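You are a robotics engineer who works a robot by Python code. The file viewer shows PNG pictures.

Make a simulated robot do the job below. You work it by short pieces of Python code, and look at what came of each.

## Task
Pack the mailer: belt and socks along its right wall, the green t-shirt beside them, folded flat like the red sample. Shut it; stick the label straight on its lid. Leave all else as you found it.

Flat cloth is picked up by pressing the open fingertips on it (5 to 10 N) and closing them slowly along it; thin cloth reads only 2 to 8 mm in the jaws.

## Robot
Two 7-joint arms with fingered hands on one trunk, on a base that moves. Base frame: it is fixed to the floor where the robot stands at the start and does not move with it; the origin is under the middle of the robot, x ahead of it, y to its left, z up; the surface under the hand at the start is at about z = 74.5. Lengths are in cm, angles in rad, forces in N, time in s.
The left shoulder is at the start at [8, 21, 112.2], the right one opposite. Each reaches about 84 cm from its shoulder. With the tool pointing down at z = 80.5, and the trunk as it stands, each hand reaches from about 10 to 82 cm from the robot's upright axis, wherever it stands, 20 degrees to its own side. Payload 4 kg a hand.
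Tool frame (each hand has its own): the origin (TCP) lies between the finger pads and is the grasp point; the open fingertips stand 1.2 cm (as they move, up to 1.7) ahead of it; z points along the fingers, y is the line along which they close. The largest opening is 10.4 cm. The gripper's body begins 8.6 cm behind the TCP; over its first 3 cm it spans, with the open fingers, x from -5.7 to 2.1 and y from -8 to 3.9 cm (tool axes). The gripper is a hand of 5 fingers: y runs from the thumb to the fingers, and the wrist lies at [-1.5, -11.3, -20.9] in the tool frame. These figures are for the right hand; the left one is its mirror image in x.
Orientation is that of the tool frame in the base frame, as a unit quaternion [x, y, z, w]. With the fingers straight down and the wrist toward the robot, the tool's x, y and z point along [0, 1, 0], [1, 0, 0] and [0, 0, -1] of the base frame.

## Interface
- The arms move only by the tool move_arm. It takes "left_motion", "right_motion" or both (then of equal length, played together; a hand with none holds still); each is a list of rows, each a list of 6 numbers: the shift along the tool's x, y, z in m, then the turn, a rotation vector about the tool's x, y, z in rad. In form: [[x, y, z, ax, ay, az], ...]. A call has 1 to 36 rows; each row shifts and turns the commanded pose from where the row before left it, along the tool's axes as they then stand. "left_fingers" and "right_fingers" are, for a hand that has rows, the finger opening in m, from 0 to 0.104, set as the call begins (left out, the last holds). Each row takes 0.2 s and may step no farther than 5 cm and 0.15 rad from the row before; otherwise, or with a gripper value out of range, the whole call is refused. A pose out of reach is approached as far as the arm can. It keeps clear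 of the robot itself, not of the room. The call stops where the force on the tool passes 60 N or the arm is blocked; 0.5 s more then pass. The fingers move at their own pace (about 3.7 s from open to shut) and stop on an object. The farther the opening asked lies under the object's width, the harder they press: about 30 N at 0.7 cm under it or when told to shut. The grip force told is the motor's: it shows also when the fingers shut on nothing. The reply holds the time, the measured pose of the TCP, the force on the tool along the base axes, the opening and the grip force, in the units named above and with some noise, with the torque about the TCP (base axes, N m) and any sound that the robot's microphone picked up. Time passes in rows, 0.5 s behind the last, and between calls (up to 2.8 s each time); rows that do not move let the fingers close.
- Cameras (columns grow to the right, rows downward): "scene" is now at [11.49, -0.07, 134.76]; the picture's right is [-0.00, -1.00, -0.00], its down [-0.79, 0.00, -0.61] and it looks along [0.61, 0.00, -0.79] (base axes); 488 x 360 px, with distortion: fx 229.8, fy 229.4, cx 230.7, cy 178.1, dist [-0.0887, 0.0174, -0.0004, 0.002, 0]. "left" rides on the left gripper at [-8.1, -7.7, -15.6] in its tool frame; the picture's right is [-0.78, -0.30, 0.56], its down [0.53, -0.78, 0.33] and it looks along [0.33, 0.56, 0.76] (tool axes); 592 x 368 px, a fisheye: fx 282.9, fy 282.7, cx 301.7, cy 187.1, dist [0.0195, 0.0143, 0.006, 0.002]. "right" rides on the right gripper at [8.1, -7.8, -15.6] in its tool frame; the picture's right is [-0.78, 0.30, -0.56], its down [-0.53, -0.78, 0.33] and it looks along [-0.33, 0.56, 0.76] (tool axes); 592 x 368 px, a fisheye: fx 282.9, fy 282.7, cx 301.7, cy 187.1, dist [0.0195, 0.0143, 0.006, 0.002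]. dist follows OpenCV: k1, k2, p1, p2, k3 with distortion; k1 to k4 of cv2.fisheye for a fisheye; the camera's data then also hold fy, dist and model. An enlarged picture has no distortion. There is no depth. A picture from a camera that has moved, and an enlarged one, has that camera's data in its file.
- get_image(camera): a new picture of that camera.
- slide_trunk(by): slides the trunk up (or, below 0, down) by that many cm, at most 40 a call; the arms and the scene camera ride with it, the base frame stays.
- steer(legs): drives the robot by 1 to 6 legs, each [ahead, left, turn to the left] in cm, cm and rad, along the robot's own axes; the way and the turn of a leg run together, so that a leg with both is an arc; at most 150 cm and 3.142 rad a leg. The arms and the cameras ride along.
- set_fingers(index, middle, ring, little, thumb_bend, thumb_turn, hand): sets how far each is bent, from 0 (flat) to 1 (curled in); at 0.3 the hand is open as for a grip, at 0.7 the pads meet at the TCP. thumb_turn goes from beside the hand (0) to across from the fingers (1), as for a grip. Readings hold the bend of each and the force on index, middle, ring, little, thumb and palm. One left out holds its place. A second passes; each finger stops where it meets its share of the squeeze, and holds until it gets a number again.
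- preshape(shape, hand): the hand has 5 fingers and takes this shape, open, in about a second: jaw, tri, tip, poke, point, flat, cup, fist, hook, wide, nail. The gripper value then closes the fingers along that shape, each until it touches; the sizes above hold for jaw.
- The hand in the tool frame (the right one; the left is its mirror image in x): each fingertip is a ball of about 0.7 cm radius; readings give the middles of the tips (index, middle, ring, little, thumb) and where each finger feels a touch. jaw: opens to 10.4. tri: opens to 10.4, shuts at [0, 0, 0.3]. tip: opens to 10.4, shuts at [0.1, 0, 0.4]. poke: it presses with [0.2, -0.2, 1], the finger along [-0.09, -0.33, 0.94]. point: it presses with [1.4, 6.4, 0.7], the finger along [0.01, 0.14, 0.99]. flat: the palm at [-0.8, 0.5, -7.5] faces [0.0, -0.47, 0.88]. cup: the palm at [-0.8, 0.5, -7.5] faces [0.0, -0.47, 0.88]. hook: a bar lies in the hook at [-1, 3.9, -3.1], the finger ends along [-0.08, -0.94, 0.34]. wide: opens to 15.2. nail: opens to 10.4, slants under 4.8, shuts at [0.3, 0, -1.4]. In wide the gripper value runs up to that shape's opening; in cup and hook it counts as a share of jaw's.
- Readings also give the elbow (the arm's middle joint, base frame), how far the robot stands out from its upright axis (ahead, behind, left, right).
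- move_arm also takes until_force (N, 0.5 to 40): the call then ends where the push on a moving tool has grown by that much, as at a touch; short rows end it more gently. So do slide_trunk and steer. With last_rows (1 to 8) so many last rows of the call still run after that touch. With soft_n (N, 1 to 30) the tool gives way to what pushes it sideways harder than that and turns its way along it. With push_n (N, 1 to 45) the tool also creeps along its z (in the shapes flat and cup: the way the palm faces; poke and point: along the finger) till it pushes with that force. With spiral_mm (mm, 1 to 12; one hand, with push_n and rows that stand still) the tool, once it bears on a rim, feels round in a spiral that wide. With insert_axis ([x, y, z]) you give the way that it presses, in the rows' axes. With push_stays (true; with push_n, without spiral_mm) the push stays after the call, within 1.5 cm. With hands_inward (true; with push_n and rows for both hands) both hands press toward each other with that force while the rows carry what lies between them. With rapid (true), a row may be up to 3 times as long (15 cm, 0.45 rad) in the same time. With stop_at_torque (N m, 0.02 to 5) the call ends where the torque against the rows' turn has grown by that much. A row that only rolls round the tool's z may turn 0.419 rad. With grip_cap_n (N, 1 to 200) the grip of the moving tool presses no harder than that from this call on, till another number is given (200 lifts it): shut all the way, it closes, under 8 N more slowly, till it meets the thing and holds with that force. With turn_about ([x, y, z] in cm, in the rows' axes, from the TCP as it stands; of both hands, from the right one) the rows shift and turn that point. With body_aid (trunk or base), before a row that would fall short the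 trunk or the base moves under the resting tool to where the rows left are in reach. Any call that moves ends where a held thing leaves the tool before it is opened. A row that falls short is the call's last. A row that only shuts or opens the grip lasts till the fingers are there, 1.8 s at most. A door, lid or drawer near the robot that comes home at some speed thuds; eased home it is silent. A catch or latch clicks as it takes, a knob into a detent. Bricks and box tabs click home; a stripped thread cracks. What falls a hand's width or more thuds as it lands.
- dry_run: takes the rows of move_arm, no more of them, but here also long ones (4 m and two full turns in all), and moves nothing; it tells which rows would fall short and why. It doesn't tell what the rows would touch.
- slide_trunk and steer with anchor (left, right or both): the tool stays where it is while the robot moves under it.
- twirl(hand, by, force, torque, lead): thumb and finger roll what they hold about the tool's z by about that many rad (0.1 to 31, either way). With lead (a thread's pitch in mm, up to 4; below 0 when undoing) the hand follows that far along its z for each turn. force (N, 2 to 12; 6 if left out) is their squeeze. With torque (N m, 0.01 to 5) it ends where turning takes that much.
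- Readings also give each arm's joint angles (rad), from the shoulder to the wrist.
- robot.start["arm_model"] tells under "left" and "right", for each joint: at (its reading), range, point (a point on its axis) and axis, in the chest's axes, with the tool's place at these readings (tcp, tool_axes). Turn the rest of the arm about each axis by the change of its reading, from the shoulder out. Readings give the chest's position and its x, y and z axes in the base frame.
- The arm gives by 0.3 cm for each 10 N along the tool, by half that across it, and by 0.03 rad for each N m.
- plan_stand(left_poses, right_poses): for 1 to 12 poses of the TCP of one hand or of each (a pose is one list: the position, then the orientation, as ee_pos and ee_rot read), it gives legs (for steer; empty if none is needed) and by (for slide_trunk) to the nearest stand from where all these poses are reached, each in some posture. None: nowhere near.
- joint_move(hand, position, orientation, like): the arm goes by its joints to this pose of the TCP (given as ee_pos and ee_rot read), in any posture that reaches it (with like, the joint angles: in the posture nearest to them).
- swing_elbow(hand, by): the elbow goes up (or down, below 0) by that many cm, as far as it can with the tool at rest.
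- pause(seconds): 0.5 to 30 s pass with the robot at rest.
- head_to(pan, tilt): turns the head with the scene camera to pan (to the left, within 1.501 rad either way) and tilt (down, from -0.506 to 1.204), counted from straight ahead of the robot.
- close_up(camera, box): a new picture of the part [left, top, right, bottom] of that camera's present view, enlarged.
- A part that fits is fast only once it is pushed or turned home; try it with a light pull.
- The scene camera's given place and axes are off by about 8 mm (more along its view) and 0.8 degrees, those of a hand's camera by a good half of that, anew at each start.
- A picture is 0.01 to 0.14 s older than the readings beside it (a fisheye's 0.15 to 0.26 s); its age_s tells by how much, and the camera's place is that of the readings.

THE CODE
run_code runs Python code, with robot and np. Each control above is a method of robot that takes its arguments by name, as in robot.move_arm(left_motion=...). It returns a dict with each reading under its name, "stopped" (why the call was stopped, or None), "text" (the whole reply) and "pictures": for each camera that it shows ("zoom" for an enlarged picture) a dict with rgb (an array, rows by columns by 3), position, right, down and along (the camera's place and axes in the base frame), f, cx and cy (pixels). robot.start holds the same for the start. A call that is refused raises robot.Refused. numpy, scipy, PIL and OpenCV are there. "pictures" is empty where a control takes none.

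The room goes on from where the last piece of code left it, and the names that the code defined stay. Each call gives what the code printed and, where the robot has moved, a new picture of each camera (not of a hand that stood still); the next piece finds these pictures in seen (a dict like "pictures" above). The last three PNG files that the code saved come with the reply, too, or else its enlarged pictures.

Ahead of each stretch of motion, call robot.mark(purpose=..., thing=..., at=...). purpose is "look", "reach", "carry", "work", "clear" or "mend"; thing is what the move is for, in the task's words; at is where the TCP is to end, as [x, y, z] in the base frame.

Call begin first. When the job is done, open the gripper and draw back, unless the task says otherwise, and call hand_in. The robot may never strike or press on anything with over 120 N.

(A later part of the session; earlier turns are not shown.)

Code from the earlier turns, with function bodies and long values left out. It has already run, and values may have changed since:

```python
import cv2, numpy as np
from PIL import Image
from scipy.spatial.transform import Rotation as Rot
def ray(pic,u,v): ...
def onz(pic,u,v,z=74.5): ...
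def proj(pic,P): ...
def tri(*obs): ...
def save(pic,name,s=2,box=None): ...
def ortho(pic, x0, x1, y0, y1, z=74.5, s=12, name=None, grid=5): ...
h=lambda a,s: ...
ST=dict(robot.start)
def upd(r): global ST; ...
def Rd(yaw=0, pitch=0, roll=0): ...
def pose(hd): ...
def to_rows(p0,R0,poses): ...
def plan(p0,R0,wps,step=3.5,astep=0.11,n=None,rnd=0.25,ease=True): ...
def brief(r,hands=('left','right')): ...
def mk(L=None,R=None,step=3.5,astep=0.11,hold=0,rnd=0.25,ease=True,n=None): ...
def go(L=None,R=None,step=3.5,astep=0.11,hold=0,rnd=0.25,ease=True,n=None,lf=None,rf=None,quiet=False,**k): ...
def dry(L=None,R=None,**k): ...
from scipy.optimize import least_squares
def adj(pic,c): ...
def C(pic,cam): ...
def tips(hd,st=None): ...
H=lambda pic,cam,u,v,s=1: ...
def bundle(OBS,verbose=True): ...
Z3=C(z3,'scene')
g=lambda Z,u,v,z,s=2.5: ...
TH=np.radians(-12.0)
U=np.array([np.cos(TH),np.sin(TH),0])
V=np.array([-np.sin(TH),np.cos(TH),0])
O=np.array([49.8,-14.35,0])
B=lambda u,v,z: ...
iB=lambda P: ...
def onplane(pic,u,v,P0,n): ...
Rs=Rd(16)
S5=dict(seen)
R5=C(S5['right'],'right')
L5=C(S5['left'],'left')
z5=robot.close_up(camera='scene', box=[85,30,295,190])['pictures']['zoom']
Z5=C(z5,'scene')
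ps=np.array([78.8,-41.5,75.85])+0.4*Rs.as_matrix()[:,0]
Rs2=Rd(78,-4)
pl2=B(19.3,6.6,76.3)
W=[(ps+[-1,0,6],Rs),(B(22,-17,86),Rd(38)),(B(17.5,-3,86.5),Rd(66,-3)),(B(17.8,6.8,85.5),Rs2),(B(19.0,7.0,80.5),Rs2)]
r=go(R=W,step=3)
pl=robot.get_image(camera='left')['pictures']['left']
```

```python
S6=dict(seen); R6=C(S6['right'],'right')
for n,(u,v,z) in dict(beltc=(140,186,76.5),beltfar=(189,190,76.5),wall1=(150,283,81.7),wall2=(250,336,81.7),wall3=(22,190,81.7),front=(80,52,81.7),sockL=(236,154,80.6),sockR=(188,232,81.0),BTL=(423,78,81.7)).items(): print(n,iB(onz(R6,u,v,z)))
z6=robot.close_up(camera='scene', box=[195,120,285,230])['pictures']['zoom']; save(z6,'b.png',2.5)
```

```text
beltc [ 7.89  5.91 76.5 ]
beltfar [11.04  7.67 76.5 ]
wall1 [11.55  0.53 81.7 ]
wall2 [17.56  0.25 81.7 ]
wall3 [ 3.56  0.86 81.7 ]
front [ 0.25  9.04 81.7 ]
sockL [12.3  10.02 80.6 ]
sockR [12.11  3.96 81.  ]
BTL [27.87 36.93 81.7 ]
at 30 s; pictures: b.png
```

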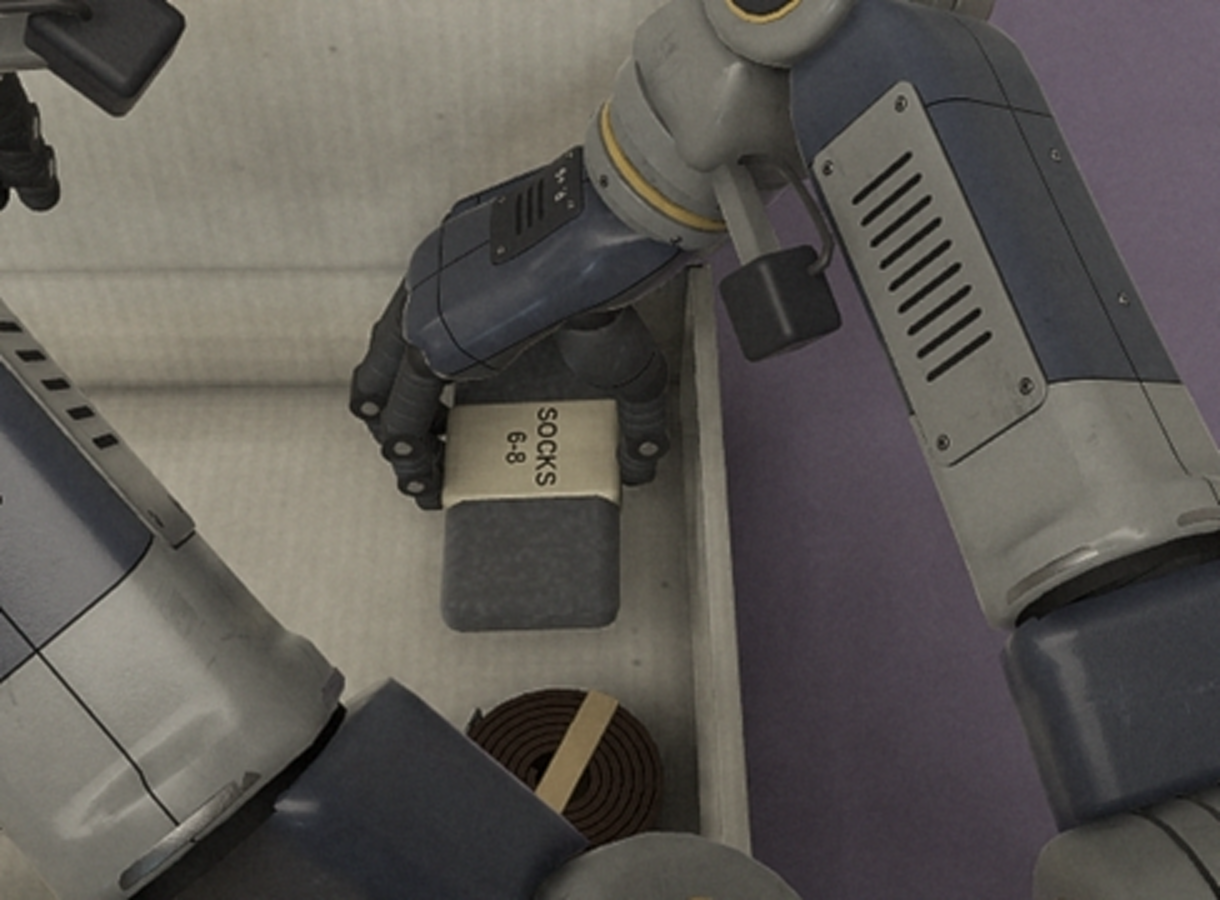

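```python
pl2=B(19.35,6.35,76.25)
robot.mark(purpose='carry',thing='socks',at=list(pl2))
r=go(R=[(pl2,Rs2)],step=1.3,until_force=6)
print([iB(t) for t in tips('right')])
robot.mark(purpose='clear',thing='socks',at=list(B(16,5,90)))
r=upd(robot.move_arm(right_motion=[[0]*6],right_fingers=0.07)); brief(r,['right'])
```

```text
t 32.0 stopped: None
  right p [ 70.08 -12.27  76.34] y [ 0.21  0.98 -0.07] z [-0.01 -0.07 -1.  ] F [-0.3, -1.3, -0.8] w 6.21 g 10.1 ff [4.5, 3.3, 1.4, 0.0, 9.2, 0.0] elb [39.9, -24.5, 91.2]
[array([18.84, 10.02, 75.69]), array([20.58, 10.  , 75.71]), array([22.17, 10.06, 75.97]), array([23.71,  9.69, 77.38]), array([19.38,  2.42, 76.39])]
t 33.0 stopped: None
  right p [ 70.09 -12.25  76.34] y [ 0.21  0.97 -0.07] z [-0.01 -0.07 -1.  ] F [-0.3, -1.0, -1.2] w 7.1 g 0.1 ff [0.0, 0.0, 0.0, 0.1, 0.2, 0.0] elb [39.9, -24.5, 91.2]
  >> left_mean force: [-2.76, 0.49, 1.11]
  >> right_mean force: [-0.42, -1.12, -1.02]
at 33 s; pictures: scene, right
```

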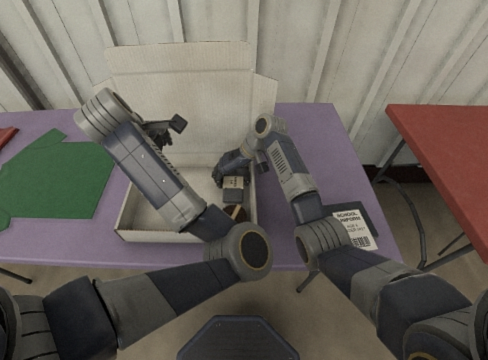

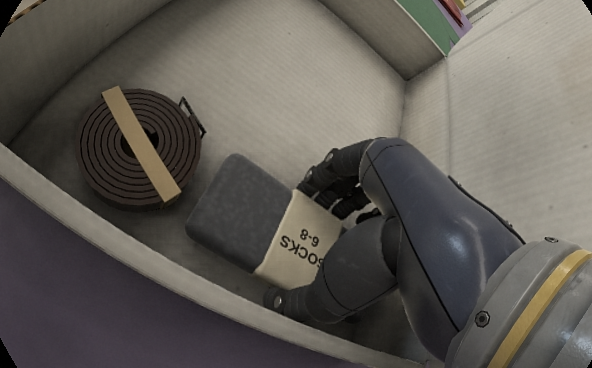

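```python
rob=iB([ST['robot x, y, heading'][0],ST['robot x, y, heading'][1],0]); print(rob)
SC5=C(S5['scene'],'scene')
for n,(u,v) in dict(hemN=(93,218),hemF=(114,143),armF=(64,143),slF1=(68,135),slF2=(56,127),armN=(11,217)).items(): print(n,iB(onz(SC5,u,v,74.8)))
tR=B(rob[0]+38,rob[1]-22,93); tL=B(rob[0]+38,rob[1]+29,95)
WR=[(B(19.2,6.5,81),Rs2),(B(17,5,88),Rd(66)),(tR,Rd(-12))]
WL=[(tL,Rd(-12))]
dry(L=WL,R=WR,astep=0.13)
robot.mark(purpose='clear',thing='socks',at=list(tR))
r=go(L=WL,R=WR,astep=0.13)
print(ST['left_joint angles'],ST['right_joint angles'],ST['stands out'])
```

```text
[-36.77   5.25   0.  ]
hemN [ 6.89 49.85 74.8 ]
hemF [40.83 54.25 74.8 ]
armF [41.51 76.8  74.8 ]
slF1 [46.53 77.42 74.8 ]
slF2 [52.3  86.29 74.8 ]
armN [ 6.53 79.22 74.8 ]
every row is in reach
left fingertips at the last pose, as now bent (base frame): [[63.6, 17.1, 94.7], [64.0, 18.7, 94.6], [64.5, 20.4, 95.0], [64.5, 21.9, 96.9], [52.2, 20.1, 94.8]]
right fingertips at the last pose, as now bent (base frame): [[51.8, -31.3, 92.6], [51.5, -33.0, 92.6], [51.1, -34.5, 92.9], [50.7, -36.1, 94.2], [43.5, -30.1, 92.7]]
t 36.7 stopped: None
  left p [58.1  18.78 94.94] y [ 0.98 -0.21 -0.  ] z [-0.  0. -1.] F [-1.9, -1.5, 2.3] w 10.38 g 0.0 ff [0.0, 0.0, 0.1, 0.0, 0.1, 0.0] elb [45.3, -6.2, 107.7]
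  right p [ 47.54 -31.07  92.98] y [ 0.98 -0.21 -0.  ] z [-0.  0. -1.] F [1.5, -0.6, -2.5] w 7.13 g 0.0 ff [0.0, 0.1, 0.0, 0.0, 0.0, 0.0] elb [24.0, -42.6, 89.5]
[-0.639, 1.438, 1.311, 2.292, -0.97, -1.84, -1.457] [0.99, 0.75, -0.944, 2.374, 0.641, -2.007, 0.546] [46.0, 27.0, 35.0, 46.0]
at 37 s; pictures: scene, right, left
```

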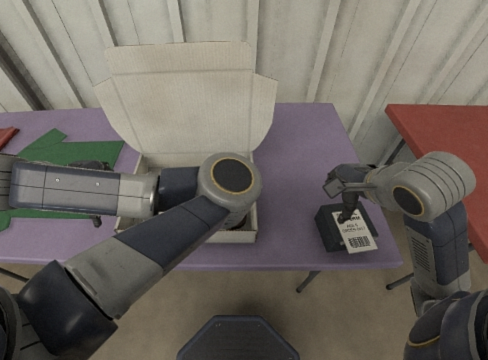

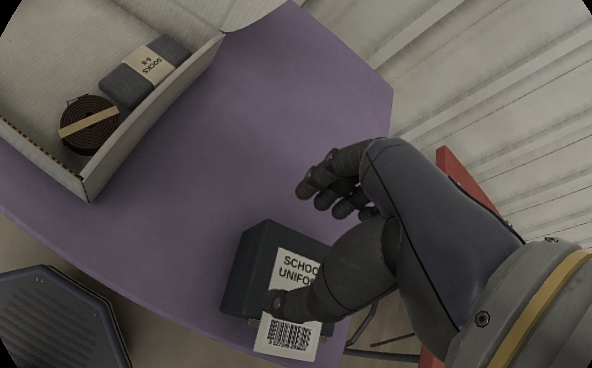

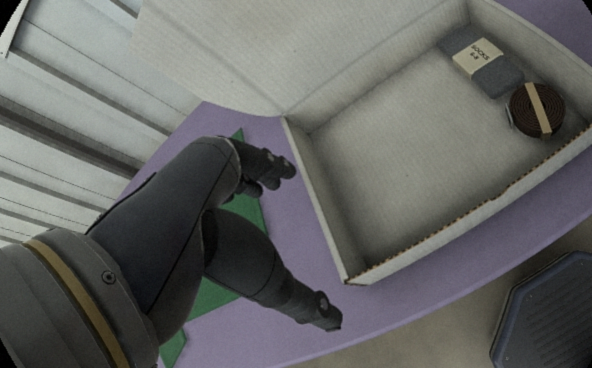

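```python
S7=dict(seen)
AM=robot.start['arm_model']
def fk(hd,q,full=False):
    m=AM[hd]; R=np.eye(3); t=np.zeros(3); pts=[]
    for i in range(7):
        a=np.array(m['axis'][i]); a=a/np.linalg.norm(a); p=np.array(m['point'][i])
        pts.append(R@p+t)
        Ri=Rot.from_rotvec(a*(q[i]-m['at'][i])).as_matrix()
        t=R@(p-Ri@p)+t; R=R@Ri
    P=R@np.array(m['tcp'])+t; M=R@np.array(m['tool_axes']).T
    return (P,M,np.array(pts)) if full else (P,M)
def chest(): return np.array(ST['chest position']),np.array(ST['chest axes']).T
def ik(hd,p,R,q0,ch=None,w=0.05):
    c,A=ch or chest(); pl=A.T@(np.array(p)-c); Ml=A.T@R.as_matrix()
    rg=np.array(AM[hd]['range'])
    def f(q):
        P,M=fk(hd,q); return np.r_[P-pl,20*Rot.from_matrix(M@Ml.T).as_rotvec(),w*(q-q0)]
    s=least_squares(f,np.clip(q0,rg[:,0]+1e-3,rg[:,1]-1e-3),bounds=(rg[:,0],rg[:,1]))
    P,M,pts=fk(hd,s.x,True)
    return s.x,float(np.linalg.norm(s.fun[:6])),pts@A.T+c
c,A=chest()
for hd in('left','right'):
    P,M,pts=fk(hd,np.array(ST[hd+'_joint angles']),True); print(hd,A@P+c,ST[hd+'_ee_pos']); print(pts@A.T+c)
qn=np.array([0.3,0.6,0,1.9,0,-1.7,0])
for q0 in ([0.5,0.7,-0.5,2.2,0.4,-1.9,0.3],[0,0.7,0,2.2,0,-1.9,0],[-0.5,0.7,0.5,2.2,-0.4,-1.9,-0.3],[0.99,0.75,-0.944,2.374,0.641,-2.007,0.546]):
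    q,e,pts=ik('left',tL,Rd(-12),np.array(q0)); print(q,round(e,2),iB(pts[3]))
```

```text
left [57.87 18.81 95.04] [58.1, 18.78, 94.94]
[[ 27.01  17.29 119.2 ]
 [ 27.02  17.3  112.2 ]
 [ 32.92  10.6  111.01]
 [ 45.19  -6.22 107.72]
 [ 44.45   3.21 110.26]
 [ 47.06  22.63 115.95]
 [ 51.19  21.75 110.36]]
right [ 47.3  -30.92  93.09] [47.54, -31.07, 92.98]
[[ 18.3  -23.8  119.19]
 [ 18.31 -23.8  112.19]
 [ 20.54 -29.51 105.6 ]
 [ 23.93 -42.63  89.44]
 [ 26.63 -37.91  97.6 ]
 [ 35.88 -30.09 114.01]
 [ 40.01 -30.94 108.43]]
[ 1.14  0.78 -0.74  2.28  0.81 -2.01  0.29] 0.0 [-21.73  44.88  89.74]
[ 1.14  0.78 -0.74  2.28  0.81 -2.01  0.29] 0.0 [-21.73  44.88  89.74]
[-0.56  1.23  1.2   2.28 -0.81 -2.01 -1.31] 0.0 [ -6.16   9.69 101.47]
[ 1.17  0.79 -0.77  2.28  0.84 -1.99  0.32] 0.0 [-22.14  45.52  90.16]
at 37 s; pictures: none, as the robot has not moved
```

```python
def chest_at(u,v,dz=0,hd=TH):
    return B(u,v,112.19+dz), Rot.from_euler('z',hd).as_matrix()
qL=np.array([0.2,0.6,-0.2,1.7,0.2,-1.7,0.]); qR=np.array([0.2,0.6,-0.2,1.7,0.2,-1.7,0.])
for ur in (-26,-29,-32):
  for dz in (-4,0,5,10):
    out=[]
    for hd,u,v,z,yaw in (('left',49,86,75.6,0),('left',34,86,90,0),('left',19,86,77,0),('left',1,86,75.6,0),('left',15,86,90,0),('right',40,54,75.6,0),('right',9,53,75.6,0),('right',16,53,83,0)):
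        q,e,pts=ik(hd,B(u,v,z),Rd(-12+yaw),qL,chest_at(ur,71,dz)); out.append('%.1f/%.0f,%.0f'%(e,iB(pts[3])[0],pts[3][2]))
    print(ur,dz,out)
```

```text
-26 -4 ['0.0/8,94', '0.0/4,88', '0.0/-15,78', '0.0/-38,85', '0.0/-1,90', '0.0/1,85', '0.0/-27,80', '0.0/-12,79']
-26 0 ['0.0/8,97', '0.0/2,90', '0.0/-17,82', '0.0/-39,91', '0.0/-8,84', '0.0/0,88', '0.0/-30,85', '0.0/-16,82']
-26 5 ['0.0/9,104', '0.0/-1,93', '0.0/-20,87', '0.0/-40,97', '0.0/-14,87', '0.0/-1,93', '0.0/-32,90', '0.0/-20,87']
-26 10 ['1.5/8,107', '0.0/-3,96', '0.0/-22,92', '0.0/-40,101', '0.0/-19,92', '0.0/-1,98', '0.0/-32,96', '0.0/-23,93']
-29 -4 ['0.3/8,100', '0.0/2,90', '0.0/-15,79', '0.0/-36,82', '0.0/-4,88', '0.0/0,87', '0.0/-26,79', '0.0/-13,80']
-29 0 ['1.0/7,102', '0.0/0,92', '0.0/-17,82', '0.0/-39,88', '0.0/-10,85', '0.0/-1,91', '0.0/-29,83', '0.0/-16,83']
-29 5 ['2.2/6,104', '0.0/-2,94', '0.0/-20,87', '0.0/-40,94', '0.0/-15,88', '0.0/-1,95', '0.0/-31,89', '0.0/-20,87']
-29 10 ['3.8/5,107', '0.0/-4,98', '0.0/-21,92', '0.0/-40,99', '0.0/-19,92', '0.0/-1,100', '0.0/-32,94', '0.0/-23,92']
-32 -4 ['2.5/4,100', '0.0/1,91', '0.0/-15,80', '0.0/-35,80', '0.0/-6,85', '0.0/-0,90', '0.0/-26,78', '0.0/-14,80']
-32 0 ['3.2/4,102', '0.0/-1,93', '0.0/-18,83', '0.0/-38,85', '0.0/-11,85', '0.0/-1,93', '0.0/-29,83', '0.0/-17,83']
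-32 5 ['4.5/3,104', '0.0/-3,96', '0.0/-20,87', '0.0/-40,91', '0.0/-15,89', '0.0/-1,98', '0.0/-31,88', '0.0/-20,87']
-32 10 ['6.1/2,107', '0.0/-5,100', '0.0/-21,92', '0.0/-40,97', '0.0/-19,93', '0.0/-0,104', '0.0/-32,93', '0.0/-23,92']
at 37 s; pictures: none, as the robot has not moved
```

```python
robot.mark(purpose='reach',thing='green t-shirt',at=list(B(12,100,100)))
r=upd(robot.slide_trunk(by=5)); 
r=upd(robot.steer(legs=[[10.3,66,0]])); brief(r); print(ST['robot x, y, heading'],iB(ST['robot x, y, heading'][:2]+[0]))
pL,RL=pose('left'); q1=np.array(ST['left_joint angles'])
tL=B(14,100,96)
q2,e,pts=ik('left',tL,Rd(-12),np.array([0.6,0.6,-0.4,2.1,0.4,-1.9,0.2])); print(q2,e,iB(pts[3]))
c,A=chest()
for s in np.linspace(0,1,6):
    P,M,pts=fk('left',q1+(q2-q1)*s,True); print(iB(A@P+c),iB(A@pts[3]+c))
```

```text
t 42.1 stopped: None
  left p [82.   82.78 99.92] y [ 0.98 -0.2  -0.  ] z [-0.  0. -1.] F [-2.3, -1.8, 1.6] w 10.38 g 0.0 ff [0.0, 0.1, 0.0, 0.1, 0.0, 0.0] elb [69.3, 57.7, 112.7]
  right p [71.71 32.84 98.04] y [ 0.98 -0.2  -0.  ] z [-0.  0. -1.] F [-0.8, 0.1, -4.6] w 7.13 g 0.2 ff [0.0, 0.0, 0.1, 0.0, 0.0, 0.0] elb [48.3, 21.1, 94.5]
[39.37, 62.31, -0.208] [-26.14  72.82   0.  ]
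[ 0.72  0.48 -0.42  2.23  0.4  -2.    0.  ] 5.3930865135382374e-05 [-10.12 102.38  89.72]
[ 11.09 101.74 100.03] [  4.03  74.52 112.7 ]
[ 14.17 110.17 108.16] [  6.94  82.17 106.54]
[ 15.99 112.5  113.52] [  6.36  90.23 100.97]
[ 17.84 110.55 112.45] [ 2.56 97.02 96.22]
[ 17.82 106.37 105.24] [ -3.42 101.29  92.46]
[ 14. 100.  96.] [-10.12 102.38  89.72]
at 42 s; pictures: scene, right, left
```

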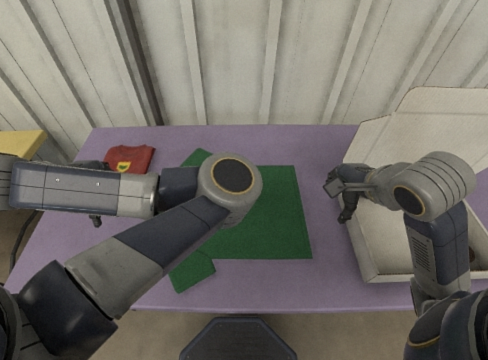

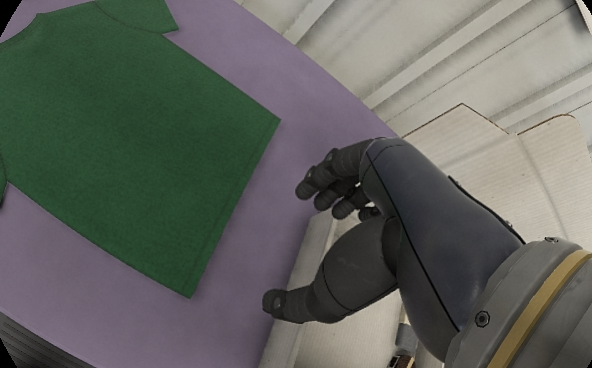

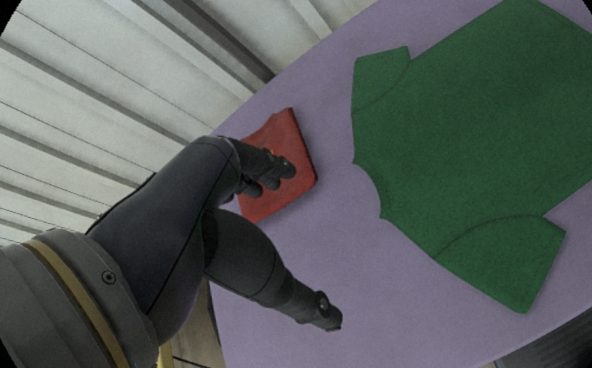

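```python
S8=dict(seen)
def orthoB(pic,u0,u1,v0,v1,z=74.8,s=14,name=None,grid=5,gain=1.0):
    us=np.arange(u1,u0,-1/s); vs=np.arange(v1,v0,-1/s)
    Vv,Uu=np.meshgrid(vs,us)
    P=O+Uu.reshape(-1,1)*U+Vv.reshape(-1,1)*V+np.array([0,0,z])
    uv=proj(pic,P).astype(np.float32).reshape(Uu.shape+(2,))
    im=cv2.remap(np.ascontiguousarray(pic['rgb']).astype(np.uint8),uv[...,0].copy(),uv[...,1].copy(),cv2.INTER_CUBIC)
    im=np.clip(im*gain,0,255).astype(np.uint8)
    if grid:
        ov=im.copy()
        for x in np.arange(np.ceil(u0/grid)*grid,u1,grid):
            r=int(round((u1-x)*s)); cv2.line(ov,(0,r),(im.shape[1],r),(255,255,0),1)
        for y in np.arange(np.ceil(v0/grid)*grid,v1,grid):
            c=int(round((v1-y)*s)); cv2.line(ov,(c,0),(c,im.shape[0]),(255,255,0),1)
        im=cv2.addWeighted(im,0.75,ov,0.25,0)
        for x in np.arange(np.ceil(u0/grid)*grid,u1,grid):
            r=int(round((u1-x)*s)); cv2.putText(im,'%g'%x,(2,r-2),0,0.4,(255,255,0),1)
        for y in np.arange(np.ceil(v0/grid)*grid,v1,grid):
            c=int(round((v1-y)*s)); cv2.putText(im,'%g'%y,(c+2,12),0,0.4,(255,255,0),1)
    if name: Image.fromarray(im).save(name)
    return im
orthoB(C(S8['left'],'left'),-8,58,45,125,name='a.png',gain=1.3)
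orthoB(C(S8['right'],'right'),-8,58,35,105,name='b.png',gain=1.3)
z8=robot.close_up(camera='left', box=[215,90,335,230])['pictures']['zoom']; save(z8,'c.png',1.5)
```

```text
at 42 s; pictures: a.png, b.png, c.png
```

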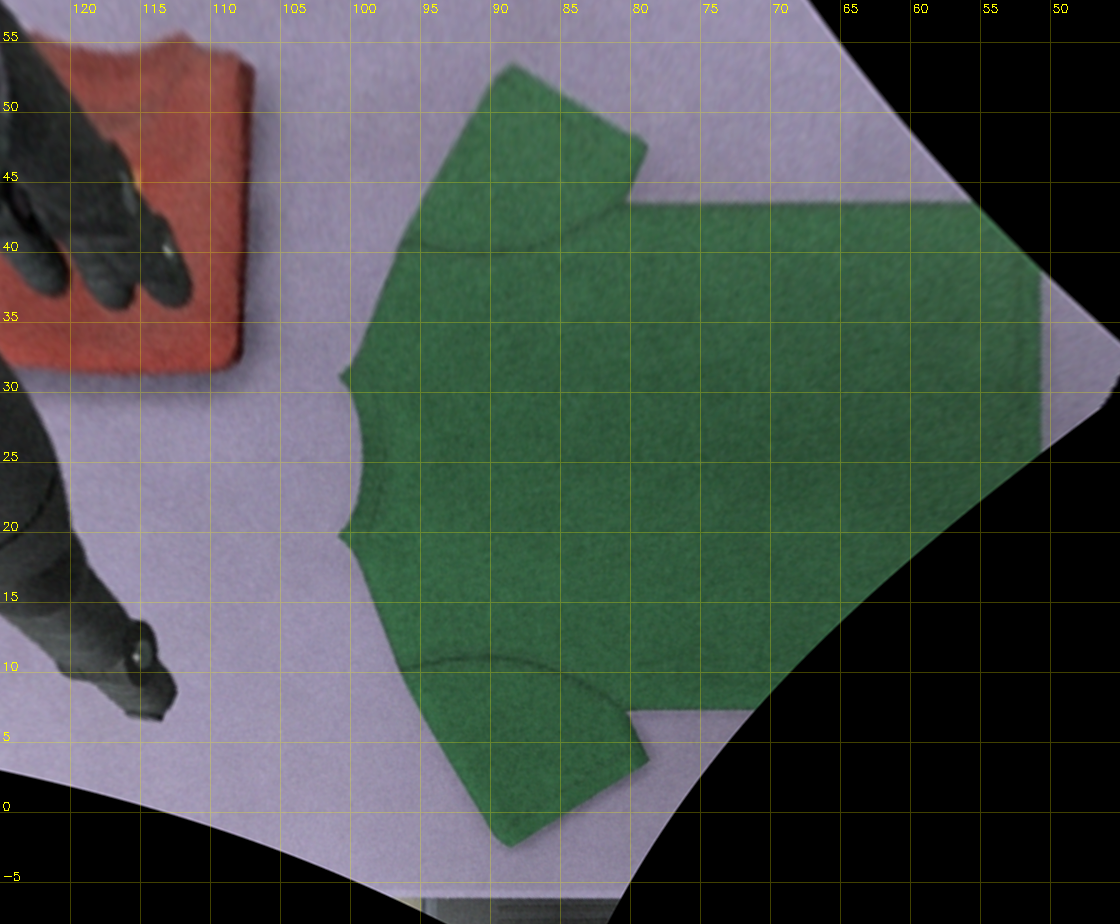

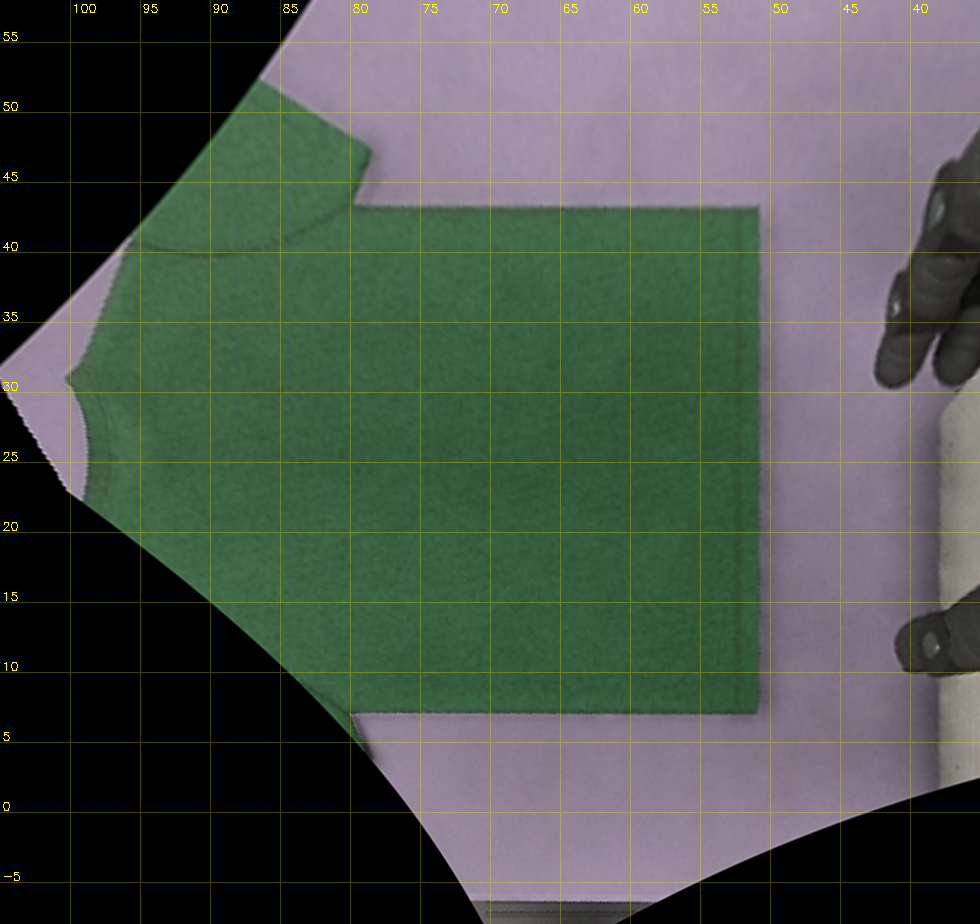

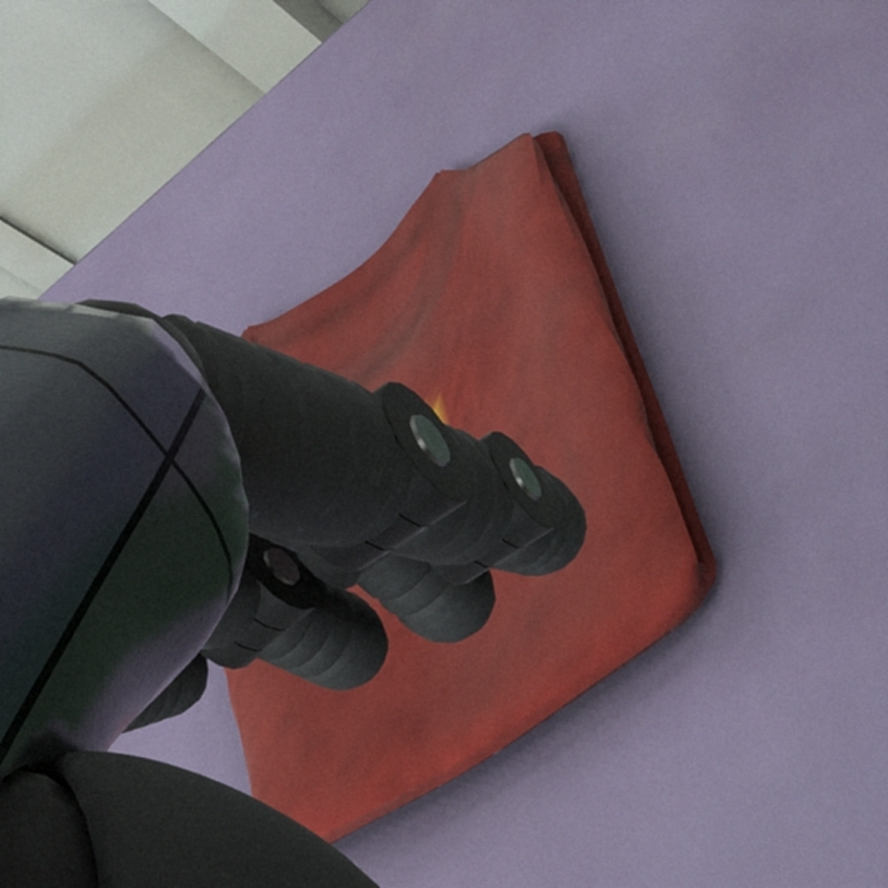

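```python
z9=robot.close_up(camera='scene', box=[90,130,170,190])['pictures']['zoom']; save(z9,'a.png',2.5)
orthoB(C(z9,'scene'),25,60,100,135,z=76.5,s=24,name='b.png',grid=2.5,gain=1.3)
```

```text
at 42 s; pictures: a.png, b.png
```

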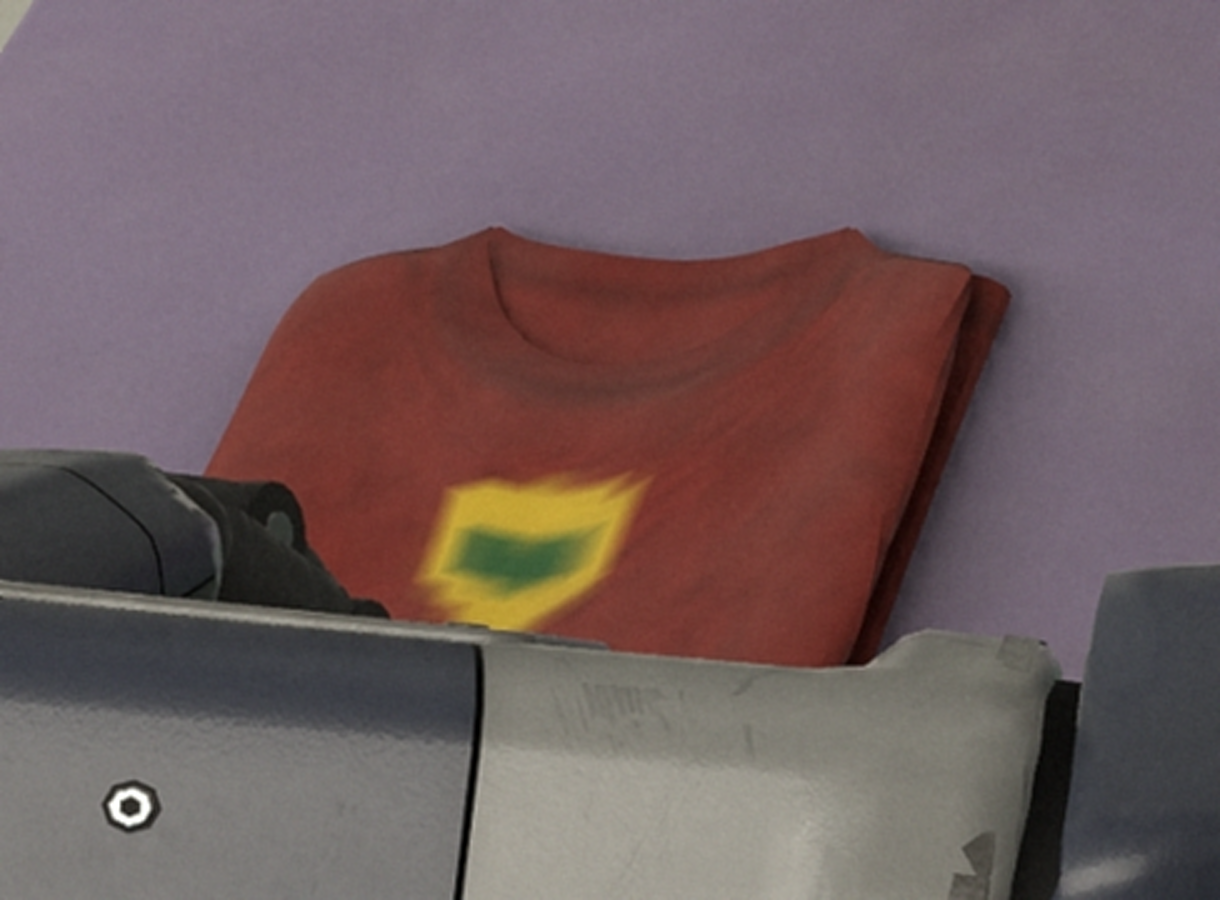

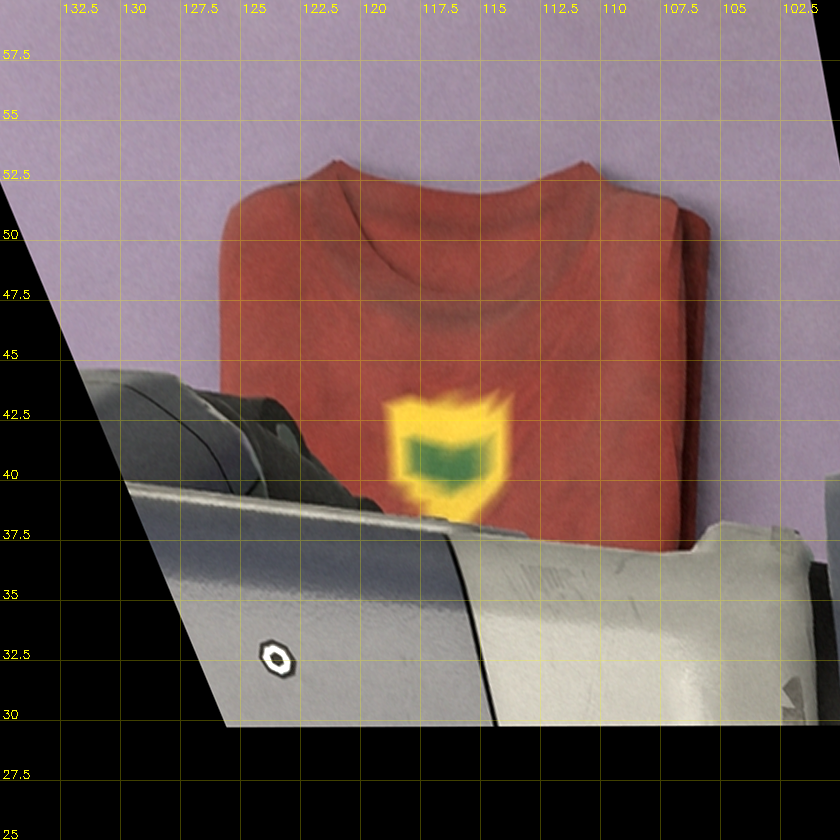

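```python
tL=B(45,87,86); R0=Rd(-12)
q1=np.array(ST['left_joint angles'])
q2,e,pts=ik('left',tL,R0,np.array([0.1,0.9,-0.3,1.1,0.2,-1.4,0.0])); print(q2,e,iB(pts[3]))
c,A=chest()
for s in np.linspace(0,1,7):
    P,M,pts=fk('left',q1+(q2-q1)*s,True); print(iB(A@P+c),iB(A@pts[3]+c))
for hd,p,R in (('left',B(49.3,87,75.6),R0),('left',B(22,87,78),Rd(-12,40)),('right',B(40.5,54,75.6),R0),('right',B(30.7,54,77.5),Rd(-12,40))):
    q,e,pts=ik(hd,p,R,np.array([0.1,0.6,-0.2,1.5,0.2,-1.4,0.0])); print(hd,q,round(e,2),'elbow',iB(pts[3]),'wrist',iB(pts[5]))
dry(R=[(B(22,52,92),R0),(B(38,54,84),R0),(B(40.5,54,75.6),R0)])
```

```text
[ 0.01  0.99 -0.29  0.81  0.12 -1.14  0.21] 0.0001035565368383257 [ 5.28 94.61 99.1 ]
[ 11.09 101.74 100.03] [  4.03  74.52 112.7 ]
[ 21.38 105.62 107.86] [  5.62  77.53 110.02]
[ 30.49 104.   114.41] [  6.68  80.85 107.46]
[ 38.23  98.42 116.  ] [  7.17  84.36 105.06]
[ 43.88  91.92 110.97] [  7.08  87.91 102.86]
[ 46.4   87.5  100.12] [  6.43  91.37 100.88]
[45. 87. 86.] [ 5.28 94.61 99.1 ]
left [-0.09  1.2  -0.25  0.03  0.14 -0.58  0.16] 0.5 elbow [  8.48  91.79 104.53] wrist [37.26 88.56 96.48]
left [ 0.55 -0.38 -0.54  1.72 -0.06 -0.06 -0.13] 0.0 elbow [-30.03  87.9   89.91] wrist [-0.14 88.51 86.73]
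right [ 0.09  0.71 -0.21  0.92  0.07 -0.98  0.1 ] 0.0 elbow [-0.6  49.77 93.11] wrist [29.15 52.5  96.53]
right [ 0.2  -0.03 -0.22  1.5  -0.19 -0.13  0.19] 0.0 elbow [-21.49  51.79  87.26] wrist [ 8.55 52.5  86.24]
every row is in reach
right fingertips at the last pose, as now bent (base frame): [[104.8, 29.8, 75.2], [104.5, 28.1, 75.2], [104.2, 26.5, 75.5], [103.9, 25.0, 76.9], [96.4, 30.9, 75.3]]
at 42 s; pictures: scene
```

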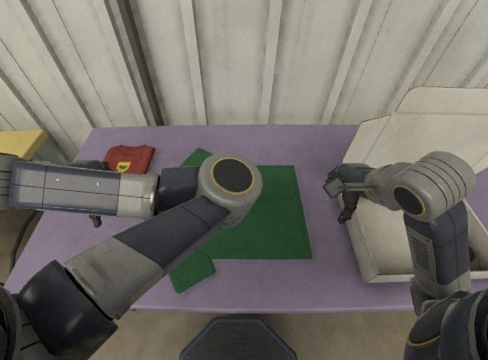

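```python
robot.mark(purpose='reach',thing='green t-shirt (far sleeve and hem corner)',at=list(B(49.3,87,75.6)))
r=upd(robot.slide_trunk(by=-5))
tL=B(45,87,85)
q2,e,pts=ik('left',tL,R0,np.array([0.1,0.9,-0.3,1.1,0.2,-1.4,0.0]))
r=upd(robot.joint_move(hand='left',position=[float(a) for a in tL],orientation=[float(a) for a in R0.as_quat()],like=[float(a) for a in q2])); brief(r)
WL=[(B(48.5,87,81),R0),(B(49.2,87,78),R0)]; WR=[(B(20,53,91),R0),(B(37,54,83),R0),(B(40.4,54,78),R0)]
dry(L=WL,R=WR)
```

```text
t 48.4 stopped: None
  left p [111.92  61.4   84.92] y [ 0.98 -0.21  0.  ] z [ 0. -0. -1.] F [-2.9, -0.9, 0.8] w 10.38 g 0.1 ff [0.0, 0.0, 0.0, 0.0, 0.1, 0.0] elb [75.3, 76.9, 94.9]
  right p [71.71 32.84 93.03] y [ 0.98 -0.2  -0.  ] z [-0.  0. -1.] F [1.4, -1.3, -2.5] w 7.13 g 0.1 ff [0.0, 0.0, 0.1, 0.0, 0.1, 0.0] elb [48.3, 21.1, 89.5]
every row is in reach
left fingertips at the last pose, as now bent (base frame): [[121.5, 58.7, 77.8], [122.0, 60.4, 77.7], [122.4, 62.0, 78.1], [122.5, 63.6, 80.0], [110.2, 61.8, 77.9]]
right fingertips at the last pose, as now bent (base frame): [[104.8, 29.8, 77.6], [104.4, 28.2, 77.6], [104.1, 26.6, 77.9], [103.9, 25.0, 79.3], [96.3, 31.0, 77.7]]
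at 48 s; pictures: scene, right, left
```

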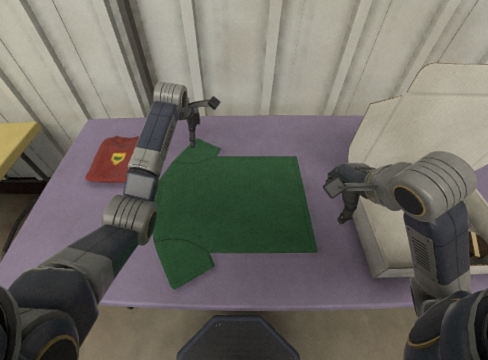

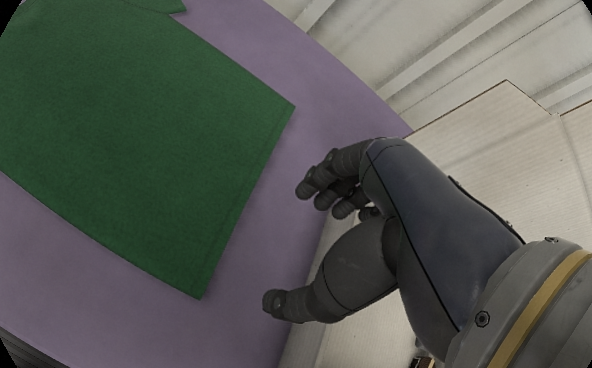

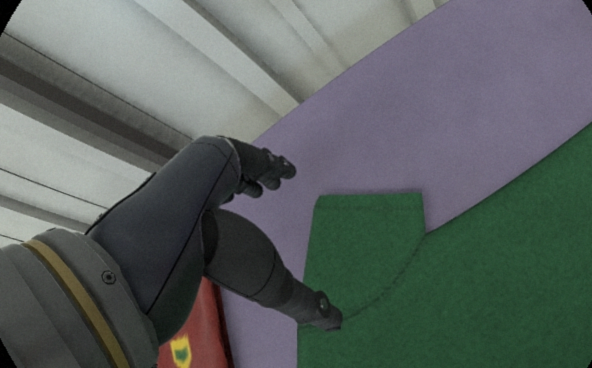

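```python
S9=dict(seen)
z10=robot.close_up(camera='scene', box=[75,125,155,195])['pictures']['zoom']
orthoB(C(z10,'scene'),25,60,100,135,z=76.5,s=20,name='b.png',grid=2.5,gain=1.3)
r=go(L=WL,R=WR,lf=3.8,rf=3.8)
for hd in('left','right'): print(hd,np.array([iB(t) for t in tips(hd)]).round(2).tolist(),iB(ST[hd+'_elbow']))
```

```text
t 51.1 stopped: None
  left p [116.06  60.56  78.08] y [ 0.98 -0.21 -0.  ] z [-0.  0. -1.] F [-2.4, -1.6, 2.2] w 3.74 g 0.0 ff [0.1, 0.1, 0.0, 0.0, 0.0, 0.1] elb [76.9, 75.1, 98.09]
  right p [100.49  30.06  78.  ] y [ 0.98 -0.2  -0.  ] z [-0.  0. -1.] F [0.2, 0.0, -0.6] w 3.83 g 0.0 ff [0.0, 0.1, 0.0, 0.0, 0.1, 0.0] elb [60.1, 23.5, 94.2]
left [[51.83, 86.5, 77.72], [51.82, 88.14, 77.66], [51.83, 89.73, 78.1], [52.13, 91.37, 79.26], [46.65, 87.12, 77.77]] [ 7.91 93.13 98.09]
right [[42.91, 54.57, 77.59], [42.95, 52.87, 77.6], [43.06, 51.3, 77.86], [43.16, 49.61, 79.2], [37.77, 53.95, 77.77]] [ 2.21 39.16 94.2 ]
at 51 s; pictures: scene, right, left, b.png
```

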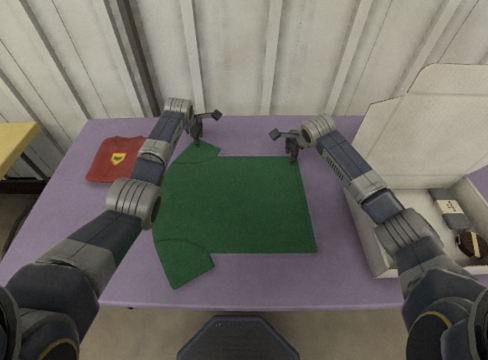

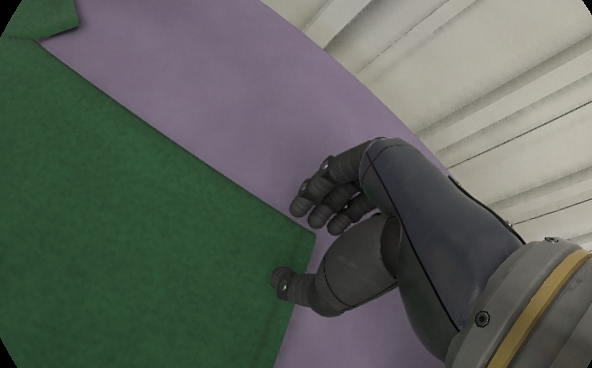

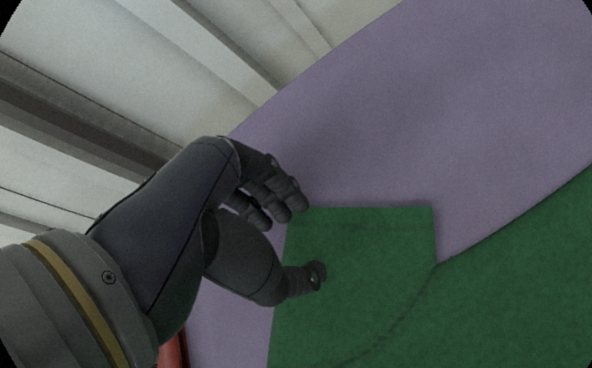

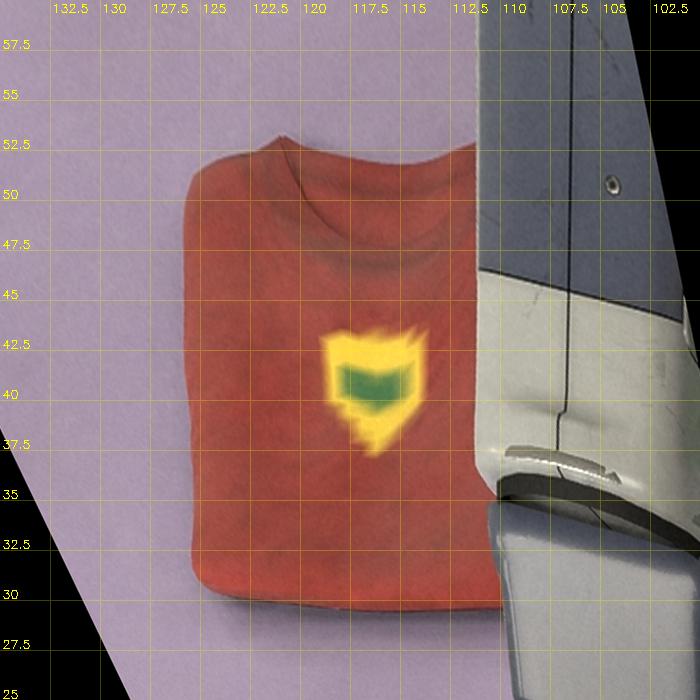

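```python
S10=dict(seen)
L10=C(S10['left'],'left'); R10=C(S10['right'],'right'); L8=C(S8['left'],'left'); R8=C(S8['right'],'right')
P,e=tri((R10,316,235),(R8,281,120)); print('hem far',iB(P),e, iB(onz(R10,316,235,74.8)))
P,e=tri((L10,431,207),(L8,407,46)); print('cuff low',iB(P),e, iB(onz(L10,431,207,74.8)))
a=orthoB(L10,38,58,75,97,s=26,grid=2,gain=1.4); b=orthoB(R10,30,50,44,66,s=26,grid=2,gain=1.4)
Image.fromarray(np.hstack([a,b])).save('a.png')
z=robot.close_up(camera='right', box=[250,160,390,320])['pictures']['zoom']; save(z,'b.png',1.5)
```

```text
hem far [43.57 50.59 74.37] [0.03, 0.03] [43.35 50.82 74.8 ]
cuff low [47.74 78.61 74.46] [0.01, 0.01] [47.63 78.6  74.8 ]
at 51 s; pictures: a.png, b.png
```

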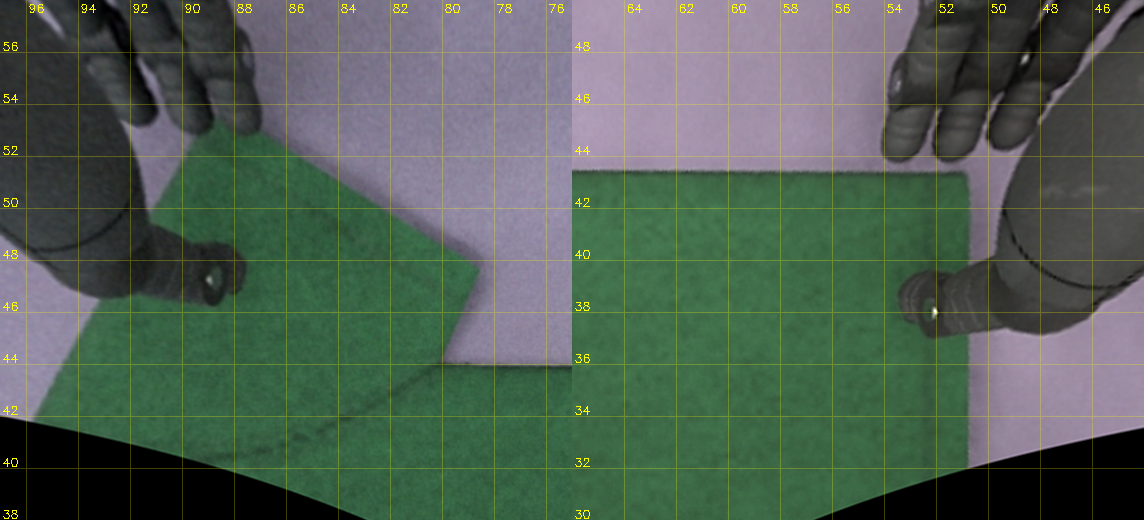

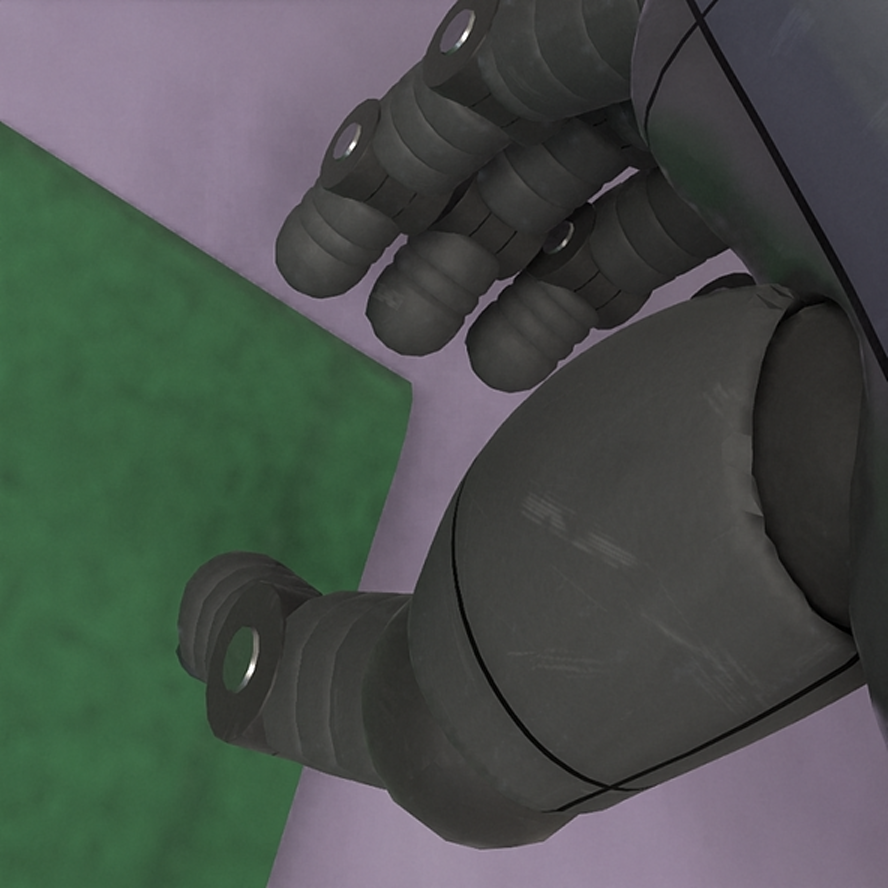

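```python
R1=Rd(-12,1.7)
def show(hands=('left','right')):
    for hd in hands:
        p,R=pose(hd); print(hd,'tcp',iB(p),'tips',np.array([iB(t) for t in tips(hd)])[[0,1,4]].round(1).tolist(),'elb',iB(ST[hd+'_elbow']),'w',ST[hd+'_width'],'ff',ST[hd+'_finger forces'],'F',ST[hd+'_wrist_force'])
robot.mark(purpose='reach',thing='green t-shirt (far sleeve and hem corner)',at=list(B(49.4,87.2,75.9)))
r=go(L=[(B(49.5,87.2,76.1),R1)],R=[(B(40.3,54.1,76.1),R1)],step=0.8,quiet=True)
r=upd(robot.move_arm(left_motion=[[0]*6]*5,right_motion=[[0]*6]*5,push_n=6)); print(r['stopped']); show()
```

```text
None
left tcp [49.53 87.18 75.89] tips [[52.1, 86.6, 75.6], [52.1, 88.3, 75.6], [46.9, 87.2, 75.5]] elb [ 7.74 92.99 97.8 ] w 3.65 ff [0.1, 0.0, 0.0, 0.0, 0.0, 0.1] F [-2.9, 1.2, 4.6]
right tcp [40.42 54.15 75.91] tips [[43.0, 54.7, 75.6], [43.0, 53.0, 75.6], [37.8, 54.2, 75.5]] elb [ 1.4  39.61 93.1 ] w 3.62 ff [0.1, 0.0, 0.0, 0.1, 0.0, 0.0] F [0.5, -1.5, 8.1]
at 54 s; pictures: scene, right, left
```

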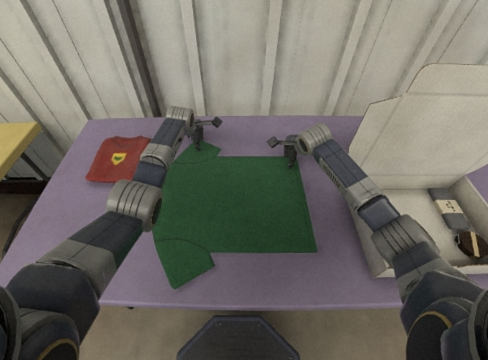

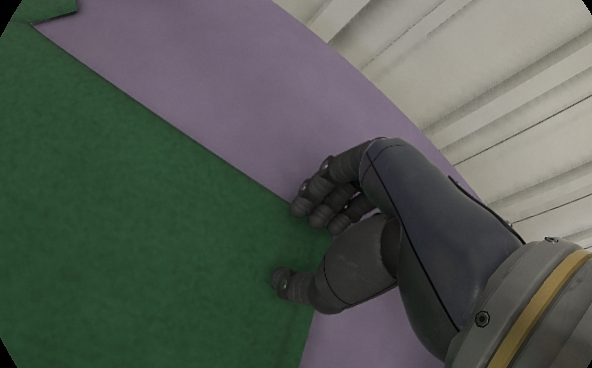

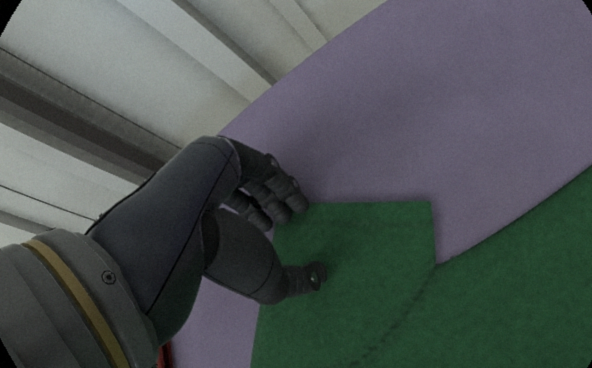

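```python
robot.mark(purpose='work',thing='green t-shirt (pinch the far edge)',at=list(B(47.8,87.2,75.9)))
rows=[[0,-0.0026,0,0,0,0]]*6+[[0]*6]*4
r=upd(robot.move_arm(left_motion=rows,right_motion=rows,left_fingers=0,right_fingers=0,push_n=7,grip_cap_n=30)); print(r['stopped']); show()
print(ST['left_gripper_force'],ST['right_gripper_force'])
zl=robot.close_up(camera='left', box=[220,160,400,320])['pictures']['zoom']; zr=robot.close_up(camera='right', box=[210,160,390,320])['pictures']['zoom']
Image.fromarray(np.hstack([zl['rgb'],zr['rgb']])).save('a.png')
```

```text
None
left tcp [47.91 87.17 75.9 ] tips [[48.6, 86.6, 75.4], [48.0, 88.4, 75.6], [47.3, 87.1, 75.5]] elb [ 6.16 93.68 95.2 ] w 0.0 ff [0.0, 0.0, 0.0, 0.0, 0.0, 0.0] F [-3.4, -1.9, 8.1]
right tcp [38.86 54.21 75.89] tips [[39.4, 54.8, 75.4], [39.3, 52.9, 75.5], [38.0, 54.1, 75.6]] elb [ 0.17 39.14 92.1 ] w 0.0 ff [0.0, 0.0, 0.0, 0.1, 0.1, 0.0] F [1.9, 1.8, 6.2]
29.9 30.3
at 56 s; pictures: scene, right, left, a.png
```

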